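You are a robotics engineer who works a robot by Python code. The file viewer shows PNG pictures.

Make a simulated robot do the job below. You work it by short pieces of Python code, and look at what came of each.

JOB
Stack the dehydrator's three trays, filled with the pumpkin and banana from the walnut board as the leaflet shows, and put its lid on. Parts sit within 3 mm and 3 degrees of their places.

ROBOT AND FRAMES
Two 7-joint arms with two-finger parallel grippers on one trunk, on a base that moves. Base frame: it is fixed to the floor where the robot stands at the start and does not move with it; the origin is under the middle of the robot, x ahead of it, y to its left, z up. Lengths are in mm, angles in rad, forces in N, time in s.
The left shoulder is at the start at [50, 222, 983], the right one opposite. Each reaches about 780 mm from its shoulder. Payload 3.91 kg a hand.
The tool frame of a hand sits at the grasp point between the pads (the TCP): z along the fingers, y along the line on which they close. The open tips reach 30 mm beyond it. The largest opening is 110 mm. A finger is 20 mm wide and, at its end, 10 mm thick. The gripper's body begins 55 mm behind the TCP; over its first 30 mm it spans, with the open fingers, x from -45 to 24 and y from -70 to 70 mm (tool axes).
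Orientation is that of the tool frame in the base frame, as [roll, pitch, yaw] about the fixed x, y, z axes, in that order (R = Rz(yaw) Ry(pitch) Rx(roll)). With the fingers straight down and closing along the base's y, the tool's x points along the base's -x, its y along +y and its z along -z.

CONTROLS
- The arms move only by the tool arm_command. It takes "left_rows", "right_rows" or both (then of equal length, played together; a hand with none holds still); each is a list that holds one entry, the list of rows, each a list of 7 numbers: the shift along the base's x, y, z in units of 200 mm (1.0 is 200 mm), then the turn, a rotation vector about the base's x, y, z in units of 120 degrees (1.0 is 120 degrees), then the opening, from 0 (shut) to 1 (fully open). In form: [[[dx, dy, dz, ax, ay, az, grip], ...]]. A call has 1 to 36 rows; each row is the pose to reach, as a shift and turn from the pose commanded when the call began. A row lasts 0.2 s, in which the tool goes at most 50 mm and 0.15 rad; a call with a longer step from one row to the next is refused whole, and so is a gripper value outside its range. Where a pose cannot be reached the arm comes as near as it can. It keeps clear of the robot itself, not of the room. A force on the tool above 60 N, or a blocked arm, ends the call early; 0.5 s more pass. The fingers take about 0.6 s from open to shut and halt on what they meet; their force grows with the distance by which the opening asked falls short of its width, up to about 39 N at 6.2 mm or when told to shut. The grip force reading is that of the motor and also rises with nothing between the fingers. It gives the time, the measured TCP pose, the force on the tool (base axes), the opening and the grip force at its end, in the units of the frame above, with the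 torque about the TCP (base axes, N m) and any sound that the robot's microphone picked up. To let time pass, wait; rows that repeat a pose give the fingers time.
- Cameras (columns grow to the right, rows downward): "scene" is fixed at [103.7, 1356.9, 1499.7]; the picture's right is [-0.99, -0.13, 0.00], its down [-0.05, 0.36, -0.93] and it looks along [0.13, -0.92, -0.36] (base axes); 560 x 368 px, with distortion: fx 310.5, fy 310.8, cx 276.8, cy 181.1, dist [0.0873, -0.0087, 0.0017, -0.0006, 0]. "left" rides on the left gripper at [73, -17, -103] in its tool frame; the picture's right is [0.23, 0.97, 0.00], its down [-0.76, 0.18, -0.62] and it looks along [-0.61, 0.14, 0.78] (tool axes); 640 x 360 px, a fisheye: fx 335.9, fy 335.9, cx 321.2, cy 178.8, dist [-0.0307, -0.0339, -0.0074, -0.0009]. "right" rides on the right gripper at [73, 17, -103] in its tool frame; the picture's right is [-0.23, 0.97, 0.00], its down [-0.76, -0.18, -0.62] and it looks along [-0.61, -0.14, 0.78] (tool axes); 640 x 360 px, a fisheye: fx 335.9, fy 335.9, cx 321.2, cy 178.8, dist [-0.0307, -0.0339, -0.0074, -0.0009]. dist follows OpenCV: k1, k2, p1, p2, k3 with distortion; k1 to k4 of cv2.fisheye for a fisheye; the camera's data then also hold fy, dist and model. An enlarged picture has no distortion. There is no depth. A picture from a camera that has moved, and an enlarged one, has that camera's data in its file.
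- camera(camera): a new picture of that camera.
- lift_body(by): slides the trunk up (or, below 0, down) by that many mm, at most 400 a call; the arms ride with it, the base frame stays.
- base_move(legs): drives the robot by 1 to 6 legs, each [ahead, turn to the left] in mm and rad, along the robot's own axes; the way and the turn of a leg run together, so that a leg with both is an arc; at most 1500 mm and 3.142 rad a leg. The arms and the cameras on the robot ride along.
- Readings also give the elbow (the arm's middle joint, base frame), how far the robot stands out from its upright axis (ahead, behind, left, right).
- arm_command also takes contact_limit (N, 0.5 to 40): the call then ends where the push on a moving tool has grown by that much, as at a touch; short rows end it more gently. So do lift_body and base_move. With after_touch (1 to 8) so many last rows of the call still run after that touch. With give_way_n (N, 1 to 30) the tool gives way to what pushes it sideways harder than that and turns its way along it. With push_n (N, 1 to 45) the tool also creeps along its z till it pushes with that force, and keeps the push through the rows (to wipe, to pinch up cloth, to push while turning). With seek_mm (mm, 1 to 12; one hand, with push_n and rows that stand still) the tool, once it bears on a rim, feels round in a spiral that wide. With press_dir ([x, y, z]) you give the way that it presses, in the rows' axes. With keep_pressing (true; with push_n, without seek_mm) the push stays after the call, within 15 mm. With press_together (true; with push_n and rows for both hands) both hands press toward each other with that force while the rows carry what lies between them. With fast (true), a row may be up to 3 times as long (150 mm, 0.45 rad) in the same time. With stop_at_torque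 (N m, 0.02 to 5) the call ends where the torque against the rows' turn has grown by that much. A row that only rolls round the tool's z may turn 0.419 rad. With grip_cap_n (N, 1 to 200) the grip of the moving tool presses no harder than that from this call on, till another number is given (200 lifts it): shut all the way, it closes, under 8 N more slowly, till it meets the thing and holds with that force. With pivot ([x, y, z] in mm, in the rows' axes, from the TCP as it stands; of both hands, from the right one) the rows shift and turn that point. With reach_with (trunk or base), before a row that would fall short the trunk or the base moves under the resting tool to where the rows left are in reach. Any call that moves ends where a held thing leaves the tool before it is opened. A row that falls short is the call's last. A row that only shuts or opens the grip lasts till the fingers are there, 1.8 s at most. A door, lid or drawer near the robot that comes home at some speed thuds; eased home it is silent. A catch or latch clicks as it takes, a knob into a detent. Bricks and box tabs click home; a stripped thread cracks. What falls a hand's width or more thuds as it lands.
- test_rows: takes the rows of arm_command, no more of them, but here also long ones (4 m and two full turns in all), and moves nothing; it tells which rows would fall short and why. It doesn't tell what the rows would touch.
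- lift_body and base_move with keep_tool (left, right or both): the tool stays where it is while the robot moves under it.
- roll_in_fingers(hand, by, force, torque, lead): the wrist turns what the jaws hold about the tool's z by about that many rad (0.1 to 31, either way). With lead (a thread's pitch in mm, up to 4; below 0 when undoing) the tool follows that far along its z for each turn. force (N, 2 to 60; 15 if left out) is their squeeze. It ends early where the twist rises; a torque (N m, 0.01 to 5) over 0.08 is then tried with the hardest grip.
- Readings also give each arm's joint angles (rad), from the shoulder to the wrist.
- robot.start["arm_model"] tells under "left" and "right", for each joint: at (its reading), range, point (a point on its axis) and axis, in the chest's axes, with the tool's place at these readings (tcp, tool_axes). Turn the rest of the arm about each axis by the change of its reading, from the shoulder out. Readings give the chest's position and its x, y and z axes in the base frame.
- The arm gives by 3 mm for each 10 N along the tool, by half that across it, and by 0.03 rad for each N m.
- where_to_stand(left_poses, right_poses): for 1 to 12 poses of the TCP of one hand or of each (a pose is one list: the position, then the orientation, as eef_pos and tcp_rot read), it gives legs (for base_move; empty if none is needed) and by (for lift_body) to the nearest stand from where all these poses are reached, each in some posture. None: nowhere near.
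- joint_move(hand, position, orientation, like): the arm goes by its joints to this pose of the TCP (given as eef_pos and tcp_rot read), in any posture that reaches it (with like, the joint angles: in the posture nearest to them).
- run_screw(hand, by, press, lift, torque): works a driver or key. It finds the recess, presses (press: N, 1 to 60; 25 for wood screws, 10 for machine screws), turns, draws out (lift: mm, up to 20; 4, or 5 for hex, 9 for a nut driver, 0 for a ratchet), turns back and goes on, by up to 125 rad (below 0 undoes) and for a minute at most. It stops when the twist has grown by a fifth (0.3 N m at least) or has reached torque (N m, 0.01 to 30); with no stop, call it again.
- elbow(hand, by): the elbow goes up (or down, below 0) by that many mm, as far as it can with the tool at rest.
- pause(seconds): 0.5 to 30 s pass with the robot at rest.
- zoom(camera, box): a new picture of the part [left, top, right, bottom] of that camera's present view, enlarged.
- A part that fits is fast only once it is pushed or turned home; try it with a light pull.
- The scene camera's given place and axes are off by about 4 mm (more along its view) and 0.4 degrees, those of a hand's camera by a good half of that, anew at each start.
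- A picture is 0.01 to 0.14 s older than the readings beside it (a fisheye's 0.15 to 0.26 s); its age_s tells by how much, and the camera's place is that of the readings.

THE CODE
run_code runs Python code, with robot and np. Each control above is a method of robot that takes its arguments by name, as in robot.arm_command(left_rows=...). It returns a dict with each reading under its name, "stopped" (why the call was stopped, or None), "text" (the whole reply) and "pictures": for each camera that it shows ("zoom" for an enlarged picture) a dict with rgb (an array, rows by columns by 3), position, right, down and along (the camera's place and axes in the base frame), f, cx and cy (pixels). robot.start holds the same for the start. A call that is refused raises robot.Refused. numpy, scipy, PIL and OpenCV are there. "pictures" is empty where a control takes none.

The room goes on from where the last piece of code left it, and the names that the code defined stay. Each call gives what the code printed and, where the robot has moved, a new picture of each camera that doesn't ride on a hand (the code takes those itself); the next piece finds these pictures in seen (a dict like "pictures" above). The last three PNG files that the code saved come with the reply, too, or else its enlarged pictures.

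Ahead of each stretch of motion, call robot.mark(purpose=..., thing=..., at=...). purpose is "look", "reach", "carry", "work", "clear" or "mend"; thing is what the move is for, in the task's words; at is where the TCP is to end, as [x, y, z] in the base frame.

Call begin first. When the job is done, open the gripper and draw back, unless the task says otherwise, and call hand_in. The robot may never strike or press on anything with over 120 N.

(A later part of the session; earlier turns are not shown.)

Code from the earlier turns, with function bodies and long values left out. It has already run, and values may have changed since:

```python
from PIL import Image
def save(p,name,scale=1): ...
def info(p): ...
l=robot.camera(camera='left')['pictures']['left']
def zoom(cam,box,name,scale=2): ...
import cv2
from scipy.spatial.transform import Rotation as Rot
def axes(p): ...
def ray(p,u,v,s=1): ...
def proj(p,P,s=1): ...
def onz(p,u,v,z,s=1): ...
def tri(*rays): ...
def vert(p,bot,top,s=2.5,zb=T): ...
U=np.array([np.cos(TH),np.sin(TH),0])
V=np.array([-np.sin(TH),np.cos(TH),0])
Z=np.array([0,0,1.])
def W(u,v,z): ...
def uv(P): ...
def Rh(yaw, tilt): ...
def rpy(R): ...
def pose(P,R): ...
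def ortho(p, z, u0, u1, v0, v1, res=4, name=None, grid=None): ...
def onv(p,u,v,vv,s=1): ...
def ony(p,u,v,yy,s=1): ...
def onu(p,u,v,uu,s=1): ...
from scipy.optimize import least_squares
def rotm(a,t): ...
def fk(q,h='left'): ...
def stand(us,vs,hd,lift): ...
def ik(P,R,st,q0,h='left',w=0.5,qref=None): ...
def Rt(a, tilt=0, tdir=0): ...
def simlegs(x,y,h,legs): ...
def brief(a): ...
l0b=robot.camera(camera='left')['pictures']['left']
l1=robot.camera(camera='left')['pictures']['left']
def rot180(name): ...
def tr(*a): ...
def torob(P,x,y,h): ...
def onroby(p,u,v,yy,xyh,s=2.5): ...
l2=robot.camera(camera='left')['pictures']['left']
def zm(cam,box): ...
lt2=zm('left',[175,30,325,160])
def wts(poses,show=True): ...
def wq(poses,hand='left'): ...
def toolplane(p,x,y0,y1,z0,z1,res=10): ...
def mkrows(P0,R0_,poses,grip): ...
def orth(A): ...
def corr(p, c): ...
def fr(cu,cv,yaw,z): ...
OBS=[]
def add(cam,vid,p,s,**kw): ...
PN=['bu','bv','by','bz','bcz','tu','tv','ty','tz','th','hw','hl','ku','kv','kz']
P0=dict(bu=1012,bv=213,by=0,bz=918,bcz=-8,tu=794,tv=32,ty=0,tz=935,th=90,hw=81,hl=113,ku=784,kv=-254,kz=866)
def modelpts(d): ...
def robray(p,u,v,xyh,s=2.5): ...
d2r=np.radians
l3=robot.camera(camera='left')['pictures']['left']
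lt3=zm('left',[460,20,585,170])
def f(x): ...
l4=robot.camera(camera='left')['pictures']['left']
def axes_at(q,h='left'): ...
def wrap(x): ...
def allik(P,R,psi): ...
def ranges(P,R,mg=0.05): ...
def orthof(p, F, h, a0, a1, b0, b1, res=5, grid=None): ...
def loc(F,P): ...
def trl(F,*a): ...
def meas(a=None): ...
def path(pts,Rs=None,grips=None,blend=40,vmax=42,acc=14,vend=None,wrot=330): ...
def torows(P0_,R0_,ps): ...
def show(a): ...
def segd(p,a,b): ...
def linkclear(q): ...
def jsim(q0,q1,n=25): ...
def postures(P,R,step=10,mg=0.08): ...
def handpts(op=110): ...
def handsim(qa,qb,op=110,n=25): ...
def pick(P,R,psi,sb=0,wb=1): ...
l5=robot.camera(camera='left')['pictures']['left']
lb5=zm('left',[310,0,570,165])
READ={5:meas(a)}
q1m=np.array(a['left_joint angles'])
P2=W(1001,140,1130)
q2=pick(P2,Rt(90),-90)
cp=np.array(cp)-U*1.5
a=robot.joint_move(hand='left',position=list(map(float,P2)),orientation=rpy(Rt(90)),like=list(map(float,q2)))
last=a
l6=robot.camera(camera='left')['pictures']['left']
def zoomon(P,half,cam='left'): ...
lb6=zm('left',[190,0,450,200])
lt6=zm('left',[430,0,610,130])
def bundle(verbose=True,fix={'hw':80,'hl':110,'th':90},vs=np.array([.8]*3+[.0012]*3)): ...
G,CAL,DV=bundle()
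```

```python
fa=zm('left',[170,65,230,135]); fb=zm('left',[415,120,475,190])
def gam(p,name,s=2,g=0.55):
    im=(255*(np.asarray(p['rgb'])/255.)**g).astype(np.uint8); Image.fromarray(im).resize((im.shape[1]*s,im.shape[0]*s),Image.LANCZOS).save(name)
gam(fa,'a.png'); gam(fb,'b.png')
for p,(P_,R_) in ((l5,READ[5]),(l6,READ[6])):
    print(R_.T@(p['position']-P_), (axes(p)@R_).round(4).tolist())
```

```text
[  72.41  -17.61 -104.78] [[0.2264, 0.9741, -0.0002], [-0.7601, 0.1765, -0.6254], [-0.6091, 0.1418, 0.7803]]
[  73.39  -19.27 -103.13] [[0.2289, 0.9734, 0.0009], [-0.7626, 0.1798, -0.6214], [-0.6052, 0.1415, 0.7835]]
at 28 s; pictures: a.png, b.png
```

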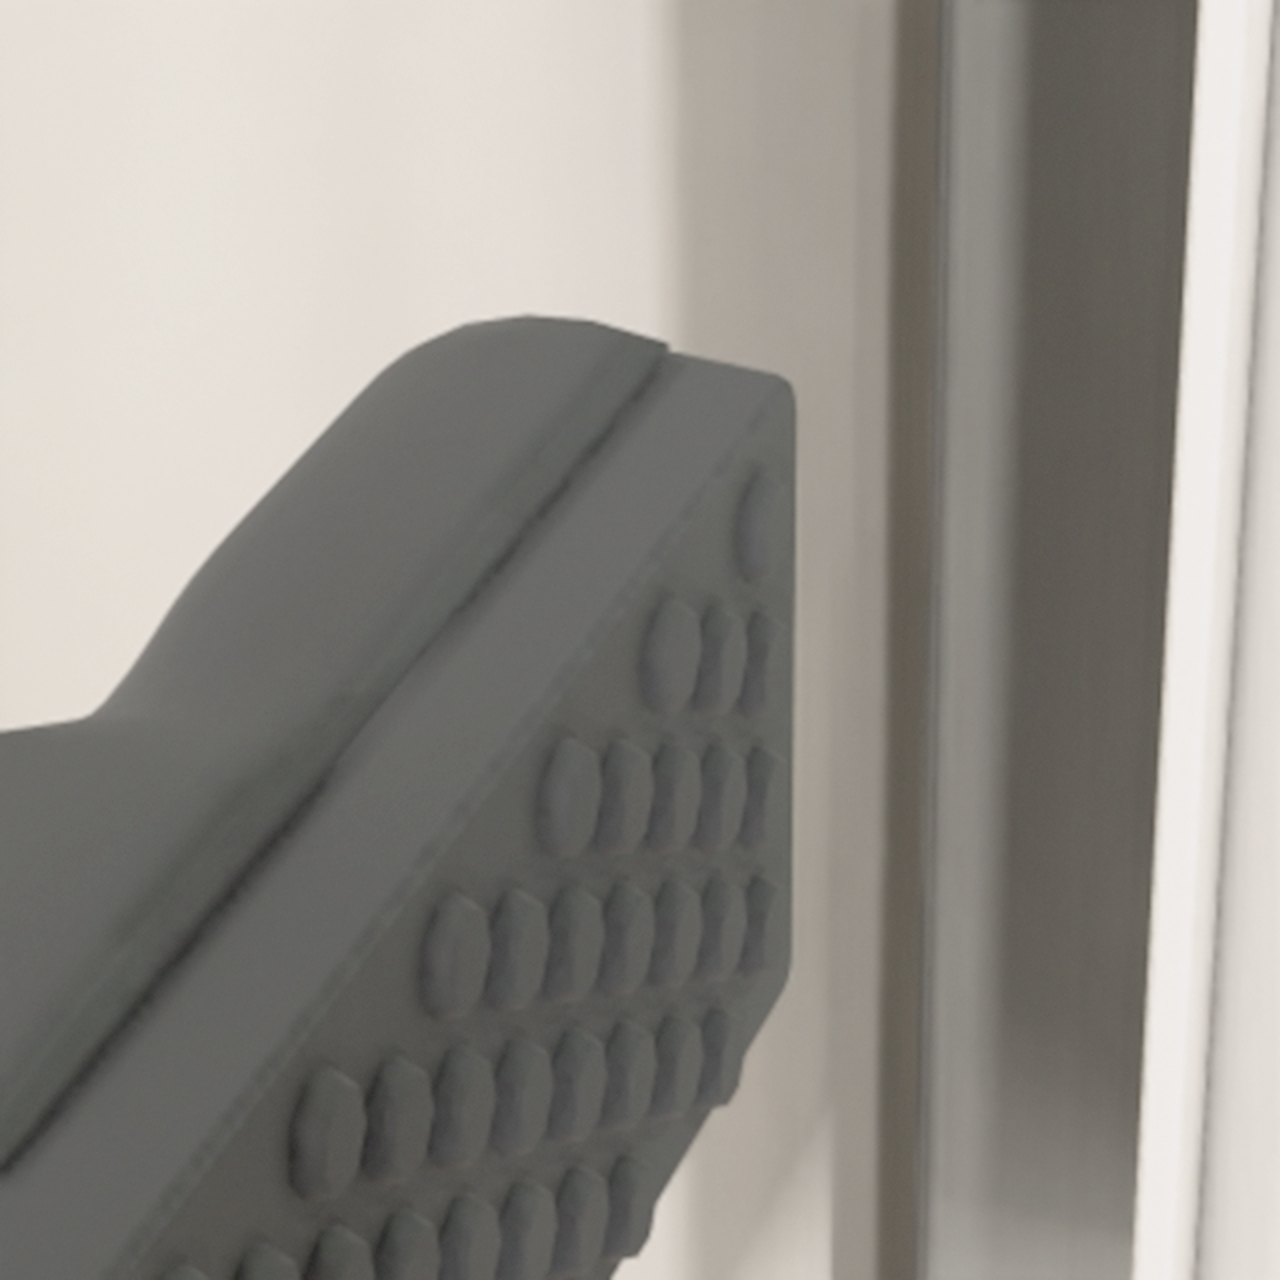

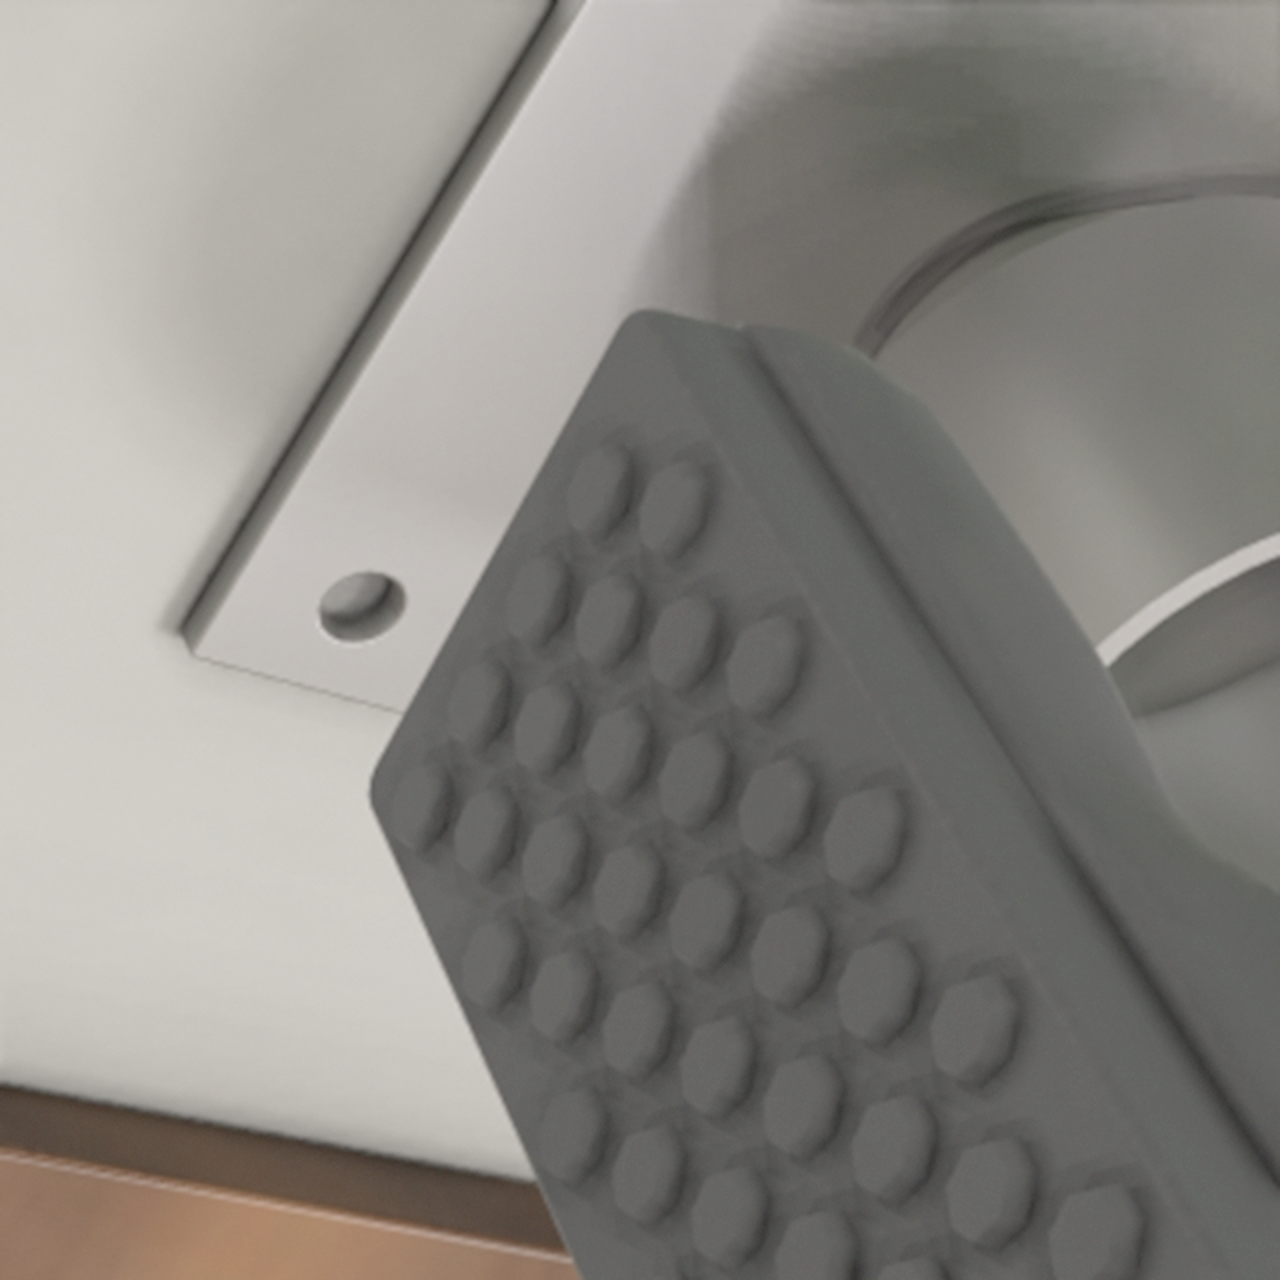

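```python
def rd(p,e): return np.array(p,float),Rot.from_euler('xyz',e).as_matrix()
READ[2]=rd([508.1,261.6,1322.5],[3.141,-0.001,-2.878]); READ[3]=rd([650.4,-35.2,1324.6],[-3.141,0,2.535]); READ[4]=rd([391.8,-24.5,1323.2],[3.141,-0.001,1.253])
pairs=[(l,rd([305.6,154.3,1191.2],[-3.14,-0.001,3.141])),(l0b,rd([305.4,155.0,1322.7],[-3.14,-0.001,3.141])),(l1,READ[2]),(l2,READ[3]),(l3,READ[4]),(l4,rd([423.2,-165.5,1321.6],[-3.142,0.001,1.418])),(l5,READ[5]),(l6,READ[6])]
pn=np.array([R_.T@(p['position']-P_) for p,(P_,R_) in pairs]); print(pn,pn.mean(0),pn.std(0))
AN=orth(np.mean([axes(p)@R_ for p,(P_,R_) in pairs],0)); print(AN.round(4).tolist(), np.std([Rot.from_matrix(orth(axes(p)@R_)@AN.T).as_rotvec() for p,(P_,R_) in pairs],0)*1000)
PNOM=np.clip(pn.mean(0),np.array([73,-17,-103])-0.35,np.array([73,-17,-103])+0.35)
def toolfromcam(p):
    R_=orth(axes(p)).T@AN; return np.array(p['position'])-R_@PNOM,R_
def fuse(*prs):
    return np.mean([x[0] for x in prs],0),orth(np.mean([x[1] for x in prs],0))
def place(p,P_,R_,c=None):
    """the picture p with its camera put on the tool pose (P_,R_) through the fitted mount"""
    q=dict(p); q['position']=P_+R_@PNOM; q['right'],q['down'],q['along']=AN@R_.T
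    return corr(q,CAL['left'] if c is None else c)
FING=[(fa,(795,379),(1,-1)),(fa,(792,977),(-1,-1)),(fb,(634,306),(1,1)),(fb,(366,790),(-1,1))]
def bundle(verbose=True,fix={'hw':(80,.1),'hl':(110,.1),'th':(90,.1)}):
    cams=['scene','left','right']; vids=sorted({o[1] for o in OBS if o[0]!='scene'}); n=len(PN); vs=np.array([.65]*3+[.0011]*3)
    sig={'scene':np.array([4,4,8,.007,.007,.007]),'left':np.array([2.2]*3+[.004]*3),'right':np.array([2.2]*3+[.004]*3)}
    base={}
    for cam,vid,p,s,k,q in OBS:
        base[id(p)]=place(p,*fuse(toolfromcam(p),READ[vid]),np.zeros(6)) if cam=='left' else p
    def un(x):
        d=dict(zip(PN,x[:n])); C={c:x[n+6*i:n+6*i+6]*sig[c] for i,c in enumerate(cams)}
        D={v:x[n+18+6*i:n+24+6*i]*vs for i,v in enumerate(vids)}; D[0]=np.zeros(6); return d,C,D,np.array([10,55.3,30])+x[-3:]*[1.5,.5,.5]
    def f(x):
        d,C,D,fg=un(x); m=modelpts(d); res=[]; cache={}
        for cam,vid,p,s,k,q in OBS:
            if id(p) not in cache: cache[id(p)]=corr(base[id(p)],C[cam]+D[vid])
            res+=list((proj(cache[id(p)],m[k],s)[0]-q)/1.3)
        for p,q,(sx,sy) in FING: res+=list((proj(place(p,np.zeros(3),np.eye(3),C['left']),fg*[sx,sy,1],2)[0]-q)/4)
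        return np.r_[res,x[n:],[(d[k]-v)/e for k,(v,e) in fix.items()]]
    s=least_squares(f,np.r_[[P0[k] for k in PN],np.zeros(21+6*len(vids))],x_scale='jac')
    d,C,D,fg=un(s.x); sd=np.sqrt(np.diag(np.linalg.inv(s.jac.T@s.jac)))
    if verbose:
        print(' '.join(f"{k}={d[k]:.4f}±{e:.4f}" if k.endswith('y') else f"{k}={d[k]:.2f}±{e:.2f}" for k,e in zip(PN,sd)))
        for i,c in enumerate(cams): print(c,C[c][:3],C[c][3:]*1000,'sd',(sd[n+6*i:n+6*i+6]*sig[c])*[1,1,1,1000,1000,1000])
        for v in vids: print('  view',v,D[v][:3],D[v][3:]*1000)
        print('finger',fg,s.fun[2*len(OBS):2*len(OBS)+8]*4,'cam in tool',place(fa,np.zeros(3),np.eye(3),C['left'])['position'])
        rr=s.fun[:2*len(OBS)].reshape(-1,2)*1.3; print('cost',2*s.cost,'n',2*len(OBS),'rms px',np.sqrt((rr**2).mean()))
    return d,C,D
G,CAL,DV=bundle()
```

```text
[[  72.19  -18.51 -105.4 ]
 [  73.09  -19.21 -103.  ]
 [  72.78  -18.24 -101.94]
 [  73.44  -17.18 -101.29]
 [  73.43  -15.11 -102.04]
 [  72.74  -15.12 -104.58]
 [  72.41  -17.61 -104.78]
 [  73.39  -19.27 -103.13]] [  72.93  -17.53 -103.27] [0.45 1.54 1.41]
[[0.2281, 0.9736, -0.0001], [-0.7617, 0.1783, -0.6229], [-0.6065, 0.1422, 0.7823]] [1.7  1.37 0.92]
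bu=1002.16±0.45 bv=213.14±0.47 by=0.0063±0.0011 bz=926.29±0.89 bcz=-7.60±0.23 tu=785.14±0.45 tv=35.50±0.40 ty=-0.0237±0.0011 tz=943.96±0.88 th=89.94±0.09 hw=79.82±0.07 hl=109.98±0.07 ku=773.60±0.93 kv=-243.70±1.12 kz=879.87±1.35
scene [ 2.59 -0.8  -7.4 ] [ 6.51 -3.92 -4.1 ] sd [2.37 2.48 1.85 1.32 1.37 1.12]
left [-2.94  0.31  2.01] [-3.43  1.64 -2.35] sd [0.16 0.34 0.79 0.96 0.88 0.74]
right [ 0.13 -3.25 -0.23] [-3.12  0.45  2.79] sd [1.   1.07 1.03 1.69 1.73 1.49]
  view 1 [ 0.01 -0.28 -0.02] [-0.24  0.03  0.21]
  view 2 [-0.01  0.49 -0.31] [-0.29  0.12 -1.78]
  view 3 [ 0.09 -0.2   0.23] [-0.78  0.71  1.16]
  view 4 [-0.89  0.52 -0.4 ] [-0.59 -0.75  0.04]
  view 5 [-0.25 -1.06  0.39] [ 1.16 -1.96  1.46]
  view 6 [-1.62  0.29 -0.02] [ 0.22  0.79 -0.58]
finger [ 9.68 55.85 29.86] [ 1.95  0.49 -0.76  2.03  0.56 -0.6   1.02 -2.21] cam in tool [  70.81  -19.87 -101.89]
cost 170.76784516556333 n 140 rms px 1.2465850226453559
at 28 s; pictures: none, as the robot has not moved
```

```python
cp=W(255.3,248.6,1113.5)
ty=np.degrees(G['ty']); by=np.degrees(G['by'])
Ph=W(G['tu'],G['tv'],G['tz']+75); qa=np.array(last['left_joint angles'])
for ps_ in (-60,-50,-40):
    q=pick(Ph,Rt(90+ty),ps_); print(ps_,q,jsim(qa,q)[0],handsim(qa,q),[round(linkclear(pick(W(G['tu'],G['tv'],z_),Rt(90+ty),ps_))[0]) for z_ in (955,925,895)])
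q=pick(Ph,Rt(90+ty),-45)
robot.mark(purpose='reach',thing='first tray',at=list(map(float,W(G['tu'],G['tv'],G['tz']+12))))
a=robot.joint_move(hand='left',position=list(map(float,Ph)),orientation=rpy(Rt(90+ty)),like=list(map(float,q))); last=a; show(a); print(q)
READ[7]=meas(a); CMD=[Ph,Rt(90+ty)]
l7=robot.camera(camera='left')['pictures']['left']; save(l7,'l.png',2)
lt7=zm('left',[140,0,500,250]); save(lt7,'a.png',2)
```

```text
-60 [ 2.15 -0.11  1.75  1.9  -2.09 -1.31  1.3 ] {'dev': 48, 'sink': 0, 'clear': 69, 'elmin': 1220, 'umax': 1001} {'wall': 1072, 'leaf': 80, 'zmin': 989} [41, 22, 3]
-50 [ 2.28 -0.08  1.86  1.9  -2.22 -1.19  1.38] {'dev': 42, 'sink': 0, 'clear': 78, 'elmin': 1220, 'umax': 1001} {'wall': 1072, 'leaf': 83, 'zmin': 989} [57, 39, 23]
-40 [ 2.41 -0.03  1.98  1.9  -2.36 -1.09  1.49] {'dev': 33, 'sink': 0, 'clear': 85, 'elmin': 1220, 'umax': 1001} {'wall': 1072, 'leaf': 88, 'zmin': 989} [70, 54, 40]
t=30.5 stop=None tcp=[ 784.69   35.89 1017.9 ] yaw=88.65 zdir=[ 0.09 -0.12] F=[ 0.44 -0.38  0.  ] M=[-0.02 -0.02  0.  ] open=109.9 gf=0.0 q=[ 2.28 -0.08  1.86  1.9  -2.21 -1.2   1.38] el=[ 515.    2. 1302.] chest=[ 255.4   248.36 1113.7 ]
[ 2.35 -0.06  1.92  1.9  -2.29 -1.14  1.43]
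at 30 s; pictures: scene, l.png, a.png
```

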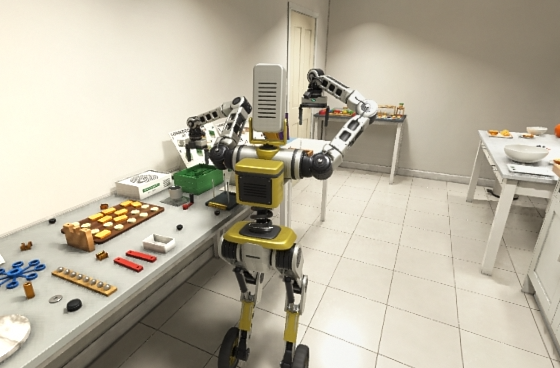

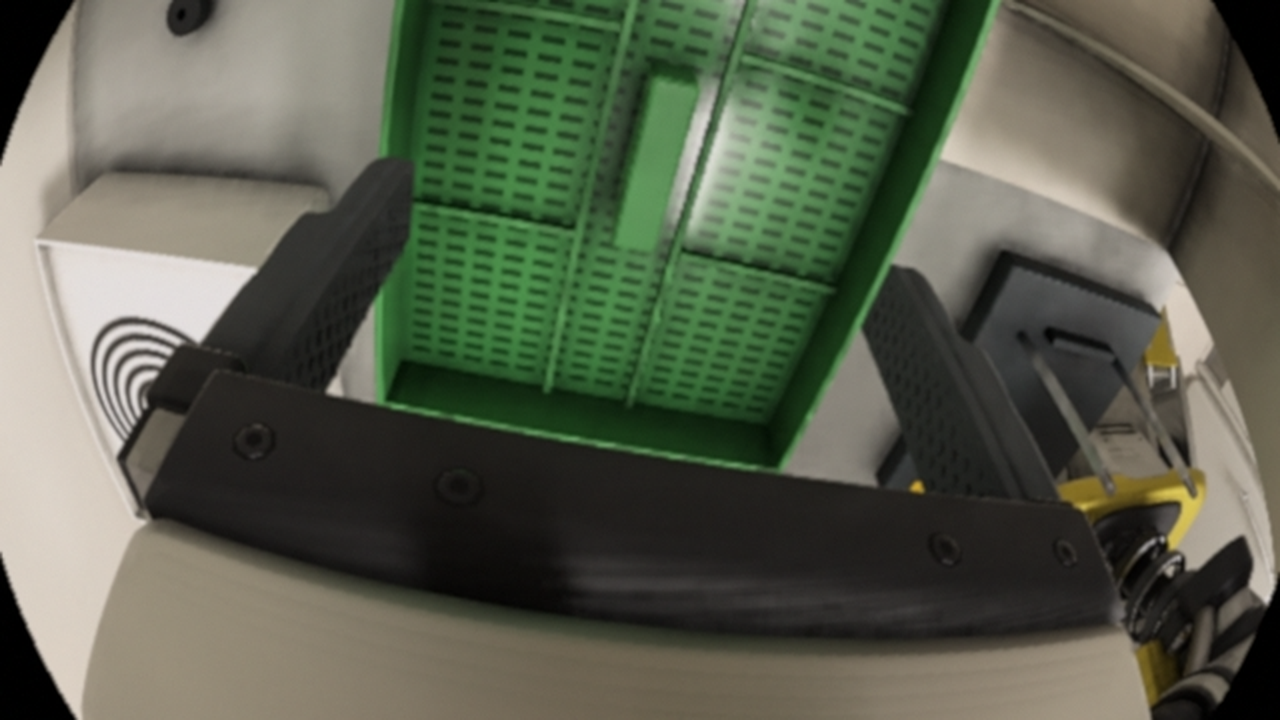

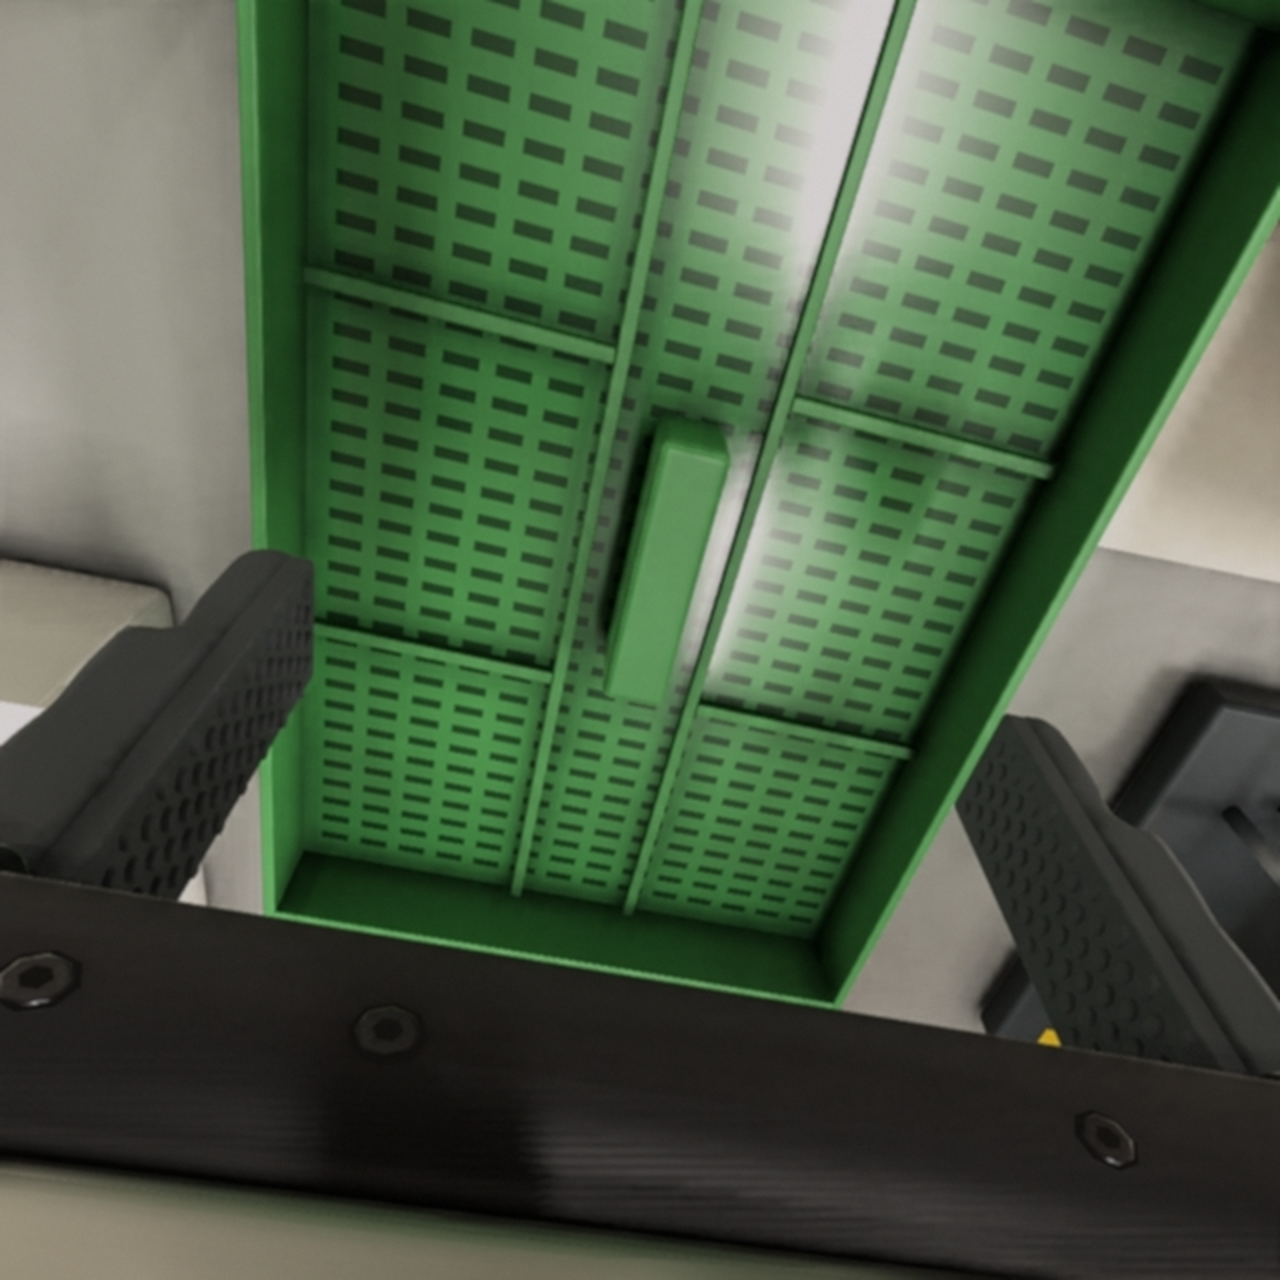

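```python
from scipy import ndimage as ndi
def slots(p,F,h,pa=10.6,pb=6.1,res=6,tol=2.2):
    im=orthof(p,F,h,-80,80,-110,110,res).astype(np.float32); g=cv2.GaussianBlur(im[...,1],(0,0),1.0)
    bg=cv2.morphologyEx(g,cv2.MORPH_CLOSE,np.ones((1,int(4.5*res)),np.uint8)); dk=(bg-g)/np.maximum(bg,15)
    green=cv2.blur(((im[...,1]>im[...,0]*1.12)&(im[...,1]>im[...,2]*1.12)).astype(np.float32),(int(7*res),int(11*res)))
    lab,n=ndi.label(dk>0.16); out=[]
    for k,sl in enumerate(ndi.find_objects(lab)):
        hh=(sl[0].stop-sl[0].start)/res; ww=(sl[1].stop-sl[1].start)/res
        if not(5.8<hh<9 and 1.5<ww<4.0): continue
        m=lab[sl]==k+1
        if m.mean()<0.68: continue
        w=np.minimum(dk[sl],np.percentile(dk[sl][m],50))*m; cy,cx=ndi.center_of_mass(w); cy+=sl[0].start; cx+=sl[1].start
        if green[int(cy),int(cx)]<0.93: continue
        out.append((80-(cy+0.5)/res,110-(cx+0.5)/res))
    out=np.array(out).reshape(-1,2)
    if len(out)<5: return np.zeros((0,2)),np.zeros((0,2))
    # common offset modulo the pitch
    oa=np.angle(np.exp(2j*np.pi*(out[:,0]/pa-0.5)).mean())*pa/2/np.pi; ob=np.angle(np.exp(2j*np.pi*(out[:,1]/pb-0.5)).mean())*pb/2/np.pi
    ij=np.stack([np.round((out[:,0]-oa)/pa-0.5)+0.5,np.round((out[:,1]-ob)/pb-0.5)+0.5],1)
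    e=out-ij*[pa,pb]-[oa,ob]; ok=(np.abs(e).max(1)<tol)&(np.abs(np.abs(ij[:,0])-1.5)>0.1)&(np.abs(np.abs(ij[:,1])-5.5)>0.1)&(np.abs(np.abs(ij[:,1])-6.5)>0.1)&(np.abs(ij[:,0])<7)&(np.abs(ij[:,1])<17)
    px=proj(p,np.array([F(a_,b_,h) for a_,b_ in out[ok]]))
    return ij[ok],px
add('left',7,lt7,2,tFL=(839,1007),tBL=(262,916))
PN+=['fz','pa','pb','oa','ob','rz','ra','rb','wa','wb']; P0.update(G); P0.update(fz=-25.5,pa=10.6,pb=6.1,oa=0,ob=0,rz=-21.5,ra=16.3,rb=36,wa=77.5,wb=107.5)
Ft=fr(G['tu'],G['tv'],G['ty'],G['tz']); SL={}
for vid,p in ((3,lt2),(4,lt3),(6,lt6),(7,lt7)):
    pc=corr(place(p,*fuse(toolfromcam(p),READ[vid])),DV.get(vid,np.zeros(6)))
    ij,px=slots(pc,Ft,-25.5); print(vid,len(ij))
    idx=np.random.RandomState(0).permutation(len(ij))[:30]
    for k in idx: OBS.append(('left',vid,p,1,('s',)+tuple(ij[k]),px[k]))
_mp=modelpts
class MP(dict):
    def __missing__(s,k): return s['F'](k[1]*s['d']['pa']+s['d']['oa'],k[2]*s['d']['pb']+s['d']['ob'],s['d']['fz'])
def modelpts(d):
    m=MP(_mp(d)); F=fr(d['tu'],d['tv'],d['ty'],d['tz']); m['F']=F; m['d']=d
    for nm,(sa,sb) in dict(FL=(-1,1),FR=(-1,-1),BL=(1,1),BR=(1,-1)).items():
        m['f'+nm]=F(sa*d['wa'],sb*d['wb'],d['fz'])       # floor corners
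        m['x'+nm]=F(sa*d['wa'],sb*d['rb'],d['rz'])       # cross rib tops at the wall
        m['r'+nm]=F(sa*d['ra'],sb*d['wb'],d['rz'])       # long rib tops at the wall
    return m
add('left',7,lt7,2,fBL=(303,851),fFL=(816,940),fFR=(1256,31),xBR=(305,276),xFR=(1051,471),xFL=(910,753),rBL=(516,894),rFL=(628,913))
add('left',6,lt6,2,fFR=(974,607),rBR=(763,485),rFR=(848,531),xFR=(751,884),xFL=(582,1080))
add('left',4,lt3,2,fBR=(402,1129),xBR=(531,984),xBL=(686,804),rBR=(277,1102))
add('left',3,lt2,2,fBR=(341,1063),xBR=(631,1060),xBL=(925,1050))
G,CAL,DV=bundle()
```

```text
3 281
4 255
6 240
7 283
bu=1001.95±0.39 bv=213.46±0.43 by=0.0064±0.0011 bz=926.18±0.82 bcz=-7.63±0.23 tu=785.14±0.37 tv=35.76±0.36 ty=-0.0234±0.0010 tz=943.80±0.81 th=89.94±0.09 hw=79.83±0.06 hl=109.98±0.07 ku=773.42±0.87 kv=-243.05±1.10 kz=879.89±1.30 fz=-25.31±0.19 pa=10.58±0.02 pb=6.07±0.01 oa=-0.35±0.09 ob=-0.06±0.08 rz=-21.75±0.24 ra=16.65±0.20 rb=35.89±0.11 wa=76.25±0.15 wb=106.87±0.15
scene [ 2.64 -0.54 -7.14] [ 6.55 -4.05 -4.17] sd [2.35 2.48 1.82 1.32 1.34 1.1 ]
left [-3.07  0.41  2.08] [-2.71  2.42 -1.93] sd [0.15 0.33 0.73 0.84 0.84 0.72]
right [ 0.1  -3.28 -0.09] [-3.04  0.97  2.78] sd [0.99 1.06 0.99 1.68 1.72 1.47]
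  view 1 [ 0.01 -0.29 -0.01] [-0.23  0.07  0.21]
  view 2 [-0.03  0.66 -0.33] [-0.65 -0.12 -2.02]
  view 3 [-0.04 -0.15  0.47] [-0.7   0.93  1.26]
  view 4 [-1.05  0.51 -0.51] [-0.99 -1.31 -0.5 ]
  view 5 [-0.04 -1.17  0.48] [ 1.18 -1.98  1.44]
  view 6 [-1.55  0.46  0.21] [-0.33  0.5  -0.53]
  view 7 [ 0.   -0.21 -0.41] [1.22 0.9  0.85]
finger [ 9.67 55.83 29.85] [ 2.01  0.72 -0.97  2.37  0.53 -0.94  1.22 -2.56] cam in tool [  70.66  -19.97 -101.9 ]
cost 277.6367726991838 n 424 rms px 0.9517796517910555
at 30 s; pictures: none, as the robot has not moved
```

```python
PA,PB,FZ=G['pa'],G['pb'],G['fz']; OA,OB_=-0.2,0.0
TF=np.array([U,V,Z]).T
def frame(O,Rm_): return lambda a,b,h=0: O+Rm_@np.array([a,b,h],float)
def rz(deg): return Rot.from_euler('z',d2r(deg)).as_matrix()
def traypose(p,tool,O,Rm_,verbose=True):
    """6-dof pose of a tray (rim middle O, axes Rm_) seen in picture p, with the tool taken to be at pose tool"""
    pc=place(p,*tool)
    for it in range(2):
        ij,px=slots(pc,frame(O,Rm_),FZ,PA,PB)
        X=np.c_[ij[:,0]*PA+OA,ij[:,1]*PB+OB_,np.full(len(ij),FZ)]
        f=lambda x:(proj(pc,O+x[:3]+X@(Rot.from_rotvec(x[3:]).as_matrix()@Rm_).T)-px).ravel()
        s=least_squares(f,np.zeros(6),loss='soft_l1',f_scale=0.5,x_scale=[1,1,1,.01,.01,.01])
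        O=O+s.x[:3]; Rm_=Rot.from_rotvec(s.x[3:]).as_matrix()@Rm_
    if verbose: print(f"  tray n={len(ij)} rms={np.sqrt(np.mean(s.fun**2)):.2f}px O={uv(O)} rot(deg u,v,z)={np.degrees(Rot.from_matrix(TF.T@Rm_).as_rotvec())}")
    return O,Rm_
def toolnow(p,a=None): return fuse(toolfromcam(p),meas(a))
tool=toolnow(lt7); print(uv(tool[0]),uv(CMD[0]))
Ot,Rt1=traypose(lt7,tool,W(G['tu'],G['tv'],G['tz']),TF@rz(ty))
Image.fromarray(orthof(place(lt7,*tool),frame(Ot,Rt1),-4.5,-30,30,-50,50,12,5)).save('a.png')
c3=corr(place(lt3,*fuse(toolfromcam(lt3),READ[4])),DV[4]); c6=corr(place(lt6,*fuse(toolfromcam(lt6),READ[6])),DV[6]); Ft=fr(G['tu'],G['tv'],G['ty'],G['tz'])
Image.fromarray(np.vstack([orthof(c,Ft,-4.5,-20,20,-50,50,12,5) for c in (c3,c6)])).save('b.png')
```

```text
[ 785.12   35.02 1018.  ] [ 785.14   35.5  1018.96]
  tray n=283 rms=0.15px O=[784.91  36.27 944.02] rot(deg u,v,z)=[-0.04 -0.09 -1.51]
at 30 s; pictures: a.png, b.png
```

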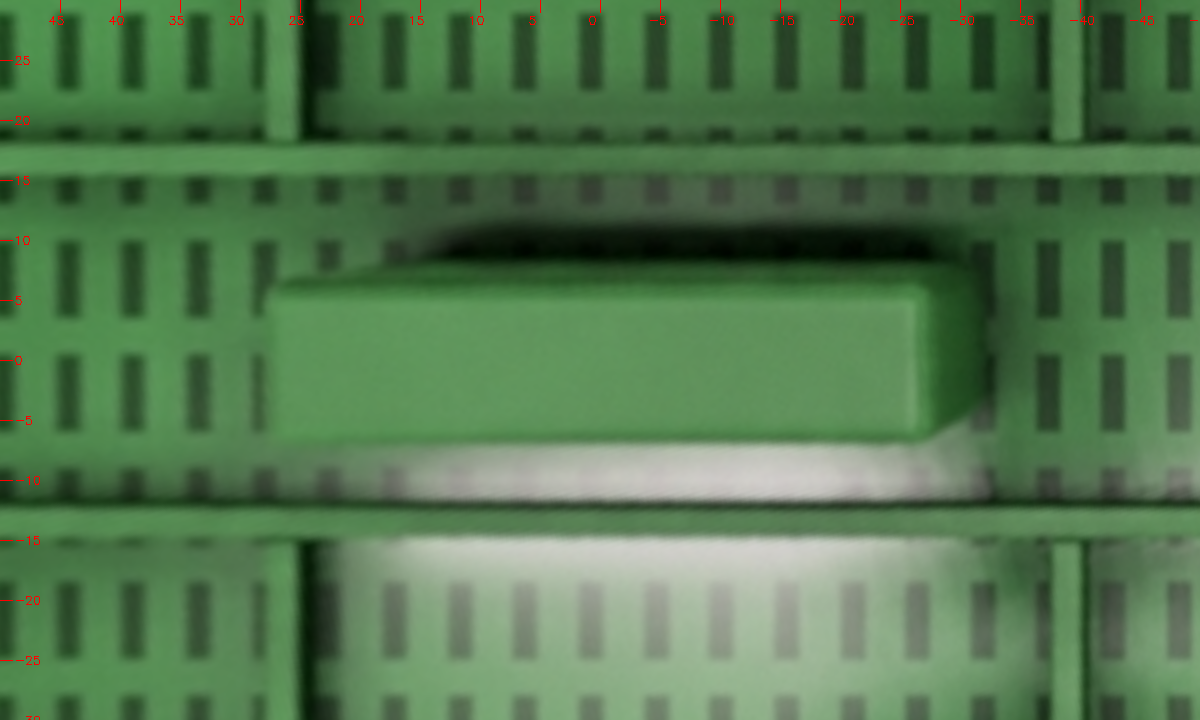

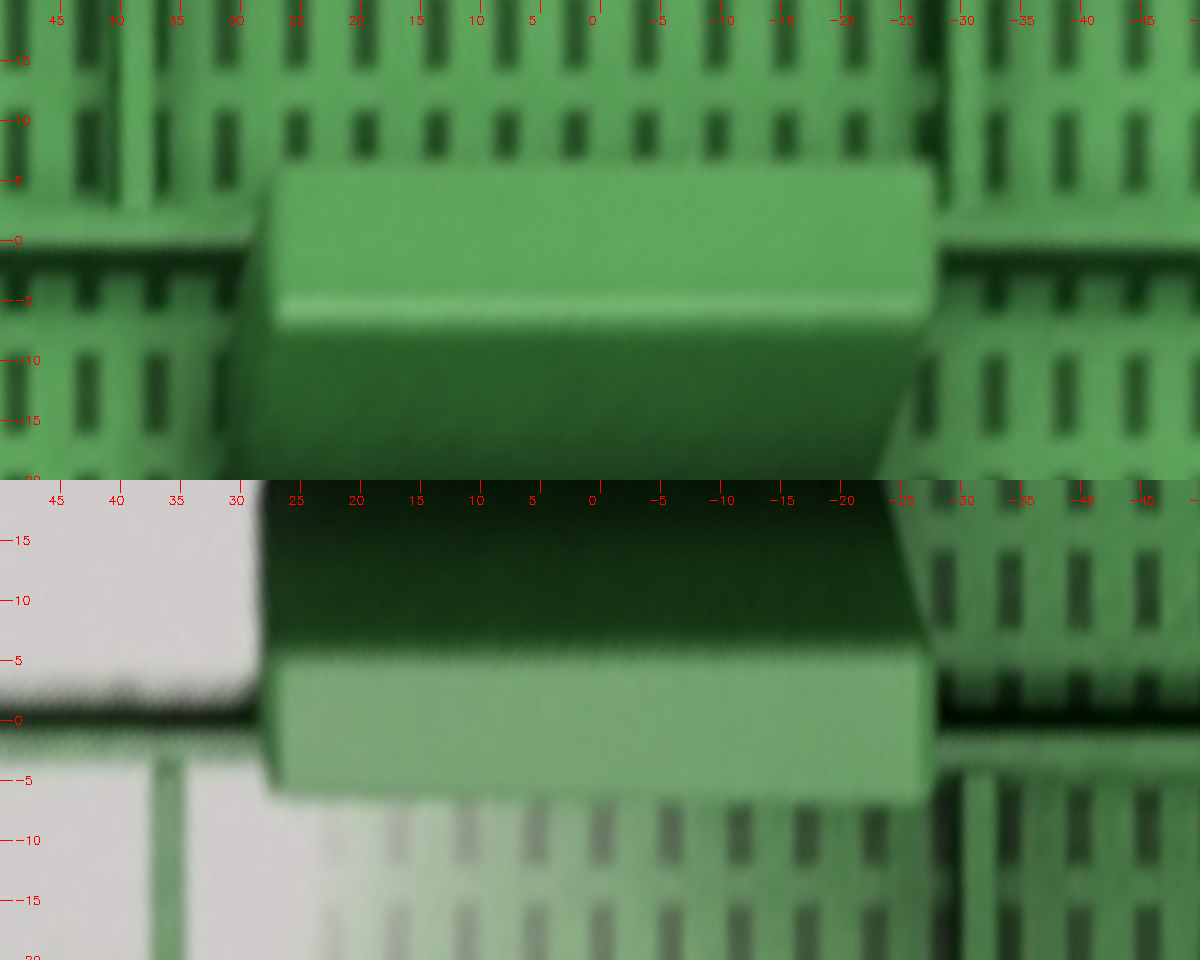

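```python
GRIP=[110.]
def go(pts,Rs=None,grips=None,tail=(),test=True,quiet=False,pk={},**kw):
    """pts, Rs, grips: via points after the commanded pose; tail: openings of extra rows at the last pose"""
    global last
    n=len(pts); Rs=Rs or [CMD[1]]*n; grips=grips or [GRIP[0]]*n
    ps=path([CMD[0]]+list(pts),[CMD[1]]+list(Rs),[GRIP[0]]+list(grips),**pk)
    for g in tail: ps.append((ps[-1][0],ps[-1][1],g))
    rows=torows(CMD[0],CMD[1],ps)
    if test:
        t=robot.test_rows(left_rows=[rows])['text']
        if 'every row is in reach' not in t: raise RuntimeError(t)
    a=robot.arm_command(left_rows=[rows],**kw); last=a
    if a['stopped']: CMD[:]=meas(a)
    else: CMD[:]=[ps[-1][0],ps[-1][1]]
    GRIP[0]=ps[-1][2]
    if not quiet: show(a)
    return a
def grip(g,**kw):
    global last
    a=robot.arm_command(left_rows=[[[0,0,0,0,0,0,float(g/110)]]],**kw); last=a; GRIP[0]=g; show(a); return a
R90=Rt(90)@np.eye(3); RG90=TF.T@Rt(90)   # tool axes in a tray's axes
def tocmd(P,R,tool):
    """command that brings the real tool (now at tool) to (P,R)"""
    return CMD[0]+(P-tool[0]), orth(R@tool[1].T@CMD[1])
Pg,Rg=tocmd(Ot+Z*11.5,Rt1@RG90,tool)
a=go([Pg+Z*22,Pg],[Rg,Rg],[26,26],pk=dict(vmax=18,acc=10),grip_cap_n=25)
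if not a['stopped']:
    print(linkclear(np.array(a['left_joint angles']))[0])
    a=grip(0)
    p8=zm('left',[140,0,500,250]); tool=toolnow(p8); save(p8,'a.png',1.5); print(uv(tool[0]),uv(CMD[0]))
    O8,R8=traypose(p8,tool,Ot,Rt1); print('tray in tool',tool[1].T@(O8-tool[0]))
```

```text
t=32.1 stop=None tcp=[784.35  36.94 955.9 ] yaw=88.31 zdir=[-0.03  0.  ] F=[-0.25  0.45  0.4 ] M=[-0.02 -0.01  0.  ] open=65.5 gf=0.0 q=[ 2.19 -0.02  1.97  1.94 -2.08 -1.06  1.3 ] el=[ 535.   -6. 1280.] chest=[ 255.03  248.87 1113.5 ]
    ["left joints allow a turn about the tool's z of: [4.887, -1.745]"]
58.40470829225711
t=34.2 stop=None tcp=[784.32  37.04 955.9 ] yaw=88.37 zdir=[-0.03  0.  ] F=[ 0.12 -1.01  0.1 ] M=[-0.02  0.02  0.01] open=13.8 gf=23.5 q=[ 2.19 -0.02  1.96  1.94 -2.08 -1.06  1.3 ] el=[ 533.   -8. 1282.] chest=[ 255.03  248.87 1113.5 ]
    ["left joints allow a turn about the tool's z of: [4.887, -1.745]"]
[784.78  37.21 955.6 ] [784.92  36.76 956.48]
  tray n=170 rms=0.21px O=[785.07  36.78 944.08] rot(deg u,v,z)=[-0.1  -0.04 -1.58]
tray in tool [ 0.42 -0.3  11.52]
at 34 s; pictures: scene, a.png
```

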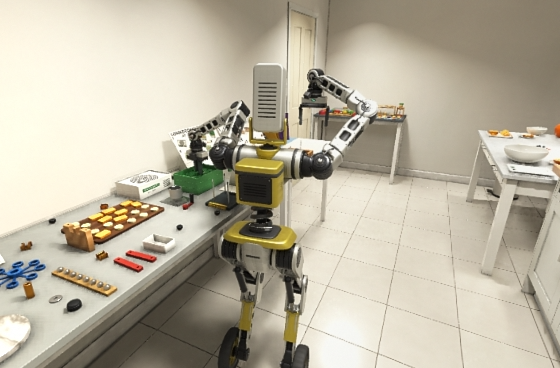

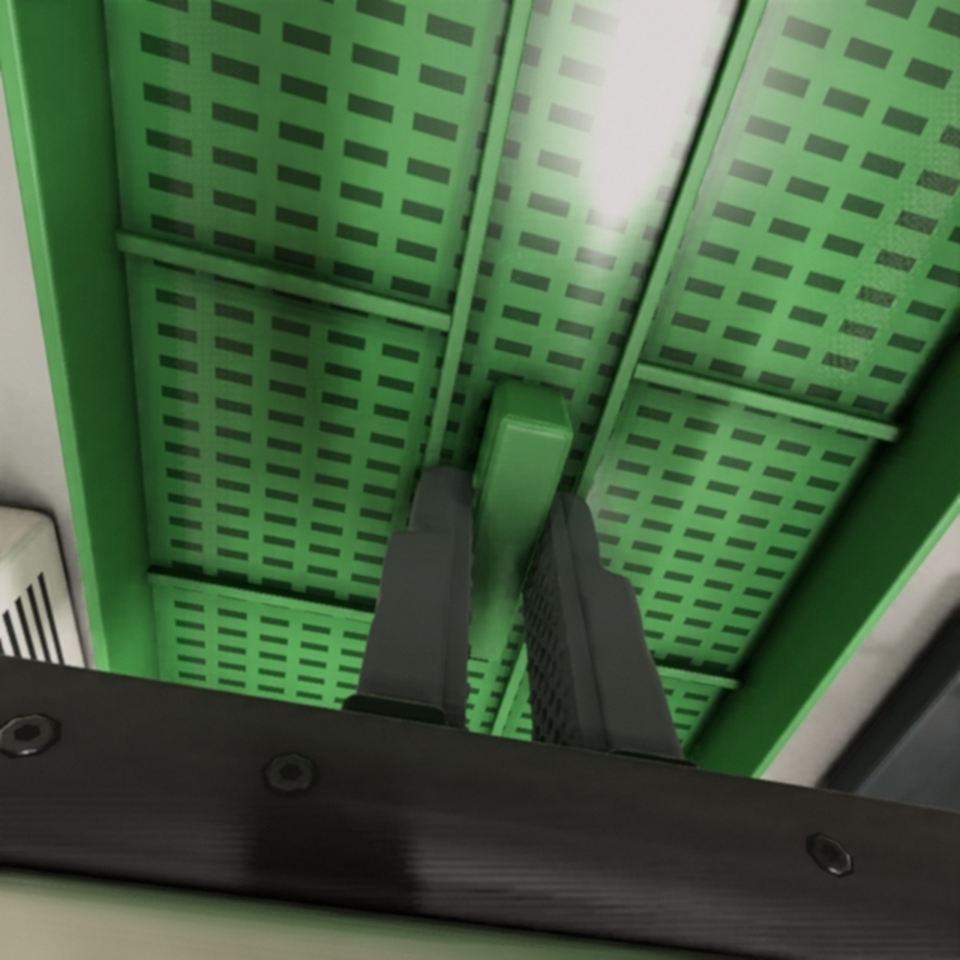

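```python
INH=(tool[1].T@(O8-tool[0]),tool[1].T@R8)   # tray in the tool frame
Fb=fr(G['bu'],G['bv'],G['by'],G['bz']); Rb=TF@rz(np.degrees(G['by'])); Ob=Fb(0,0,0)
robot.mark(purpose='carry',thing='first tray',at=list(map(float,Ob+Z*41.5)))
Rgoal=Rb@INH[1].T
c0=uv(CMD[0])
a=go([W(c0[0],c0[1],1008),W(850,150,1012),W(932,213,1003)],[CMD[1],Rgoal,Rgoal],pk=dict(blend=[28,70],vmax=34,acc=9))
p9=zm('left',[140,0,500,250]); tool=toolnow(p9); print(uv(tool[0]),uv(CMD[0]))
O9,R9=traypose(p9,tool,tool[0]+tool[1]@INH[0],tool[1]@INH[1]); INH=(tool[1].T@(O9-tool[0]),tool[1].T@R9); print('in tool',INH[0],np.degrees(Rot.from_matrix(INH[1]@RG90).as_rotvec()))
l9=robot.camera(camera='left')['pictures']['left']; save(l9,'l.png',2)
b9=zoomon([Fb(80,110),Fb(80,-110),Fb(30,110),Fb(30,-110)],10); save(b9,'a.png',2)
```

```text
t=37.1 stop=None tcp=[ 932.45  213.25 1003.4 ] yaw=90.31 zdir=[-0.15  0.11] F=[-0.63  0.32 -2.  ] M=[-0.   -0.03 -0.01] open=13.7 gf=23.9 q=[ 2.38  0.57  1.61  1.49 -2.33 -1.2   1.09] el=[ 686.   97. 1281.] chest=[ 255.69  248.77 1112.2 ]
    ["left joints allow a turn about the tool's z of: [4.363, -2.094]"]
[ 932.75  213.   1002.54] [ 932.  213. 1003.]
  tray n=171 rms=0.27px O=[933.03 212.57 991.04] rot(deg u,v,z)=[0.01 0.14 0.33]
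in tool [ 0.45 -0.31 11.49] [ 0.03  0.12 -0.06]
at 37 s; pictures: scene, l.png, a.png
```

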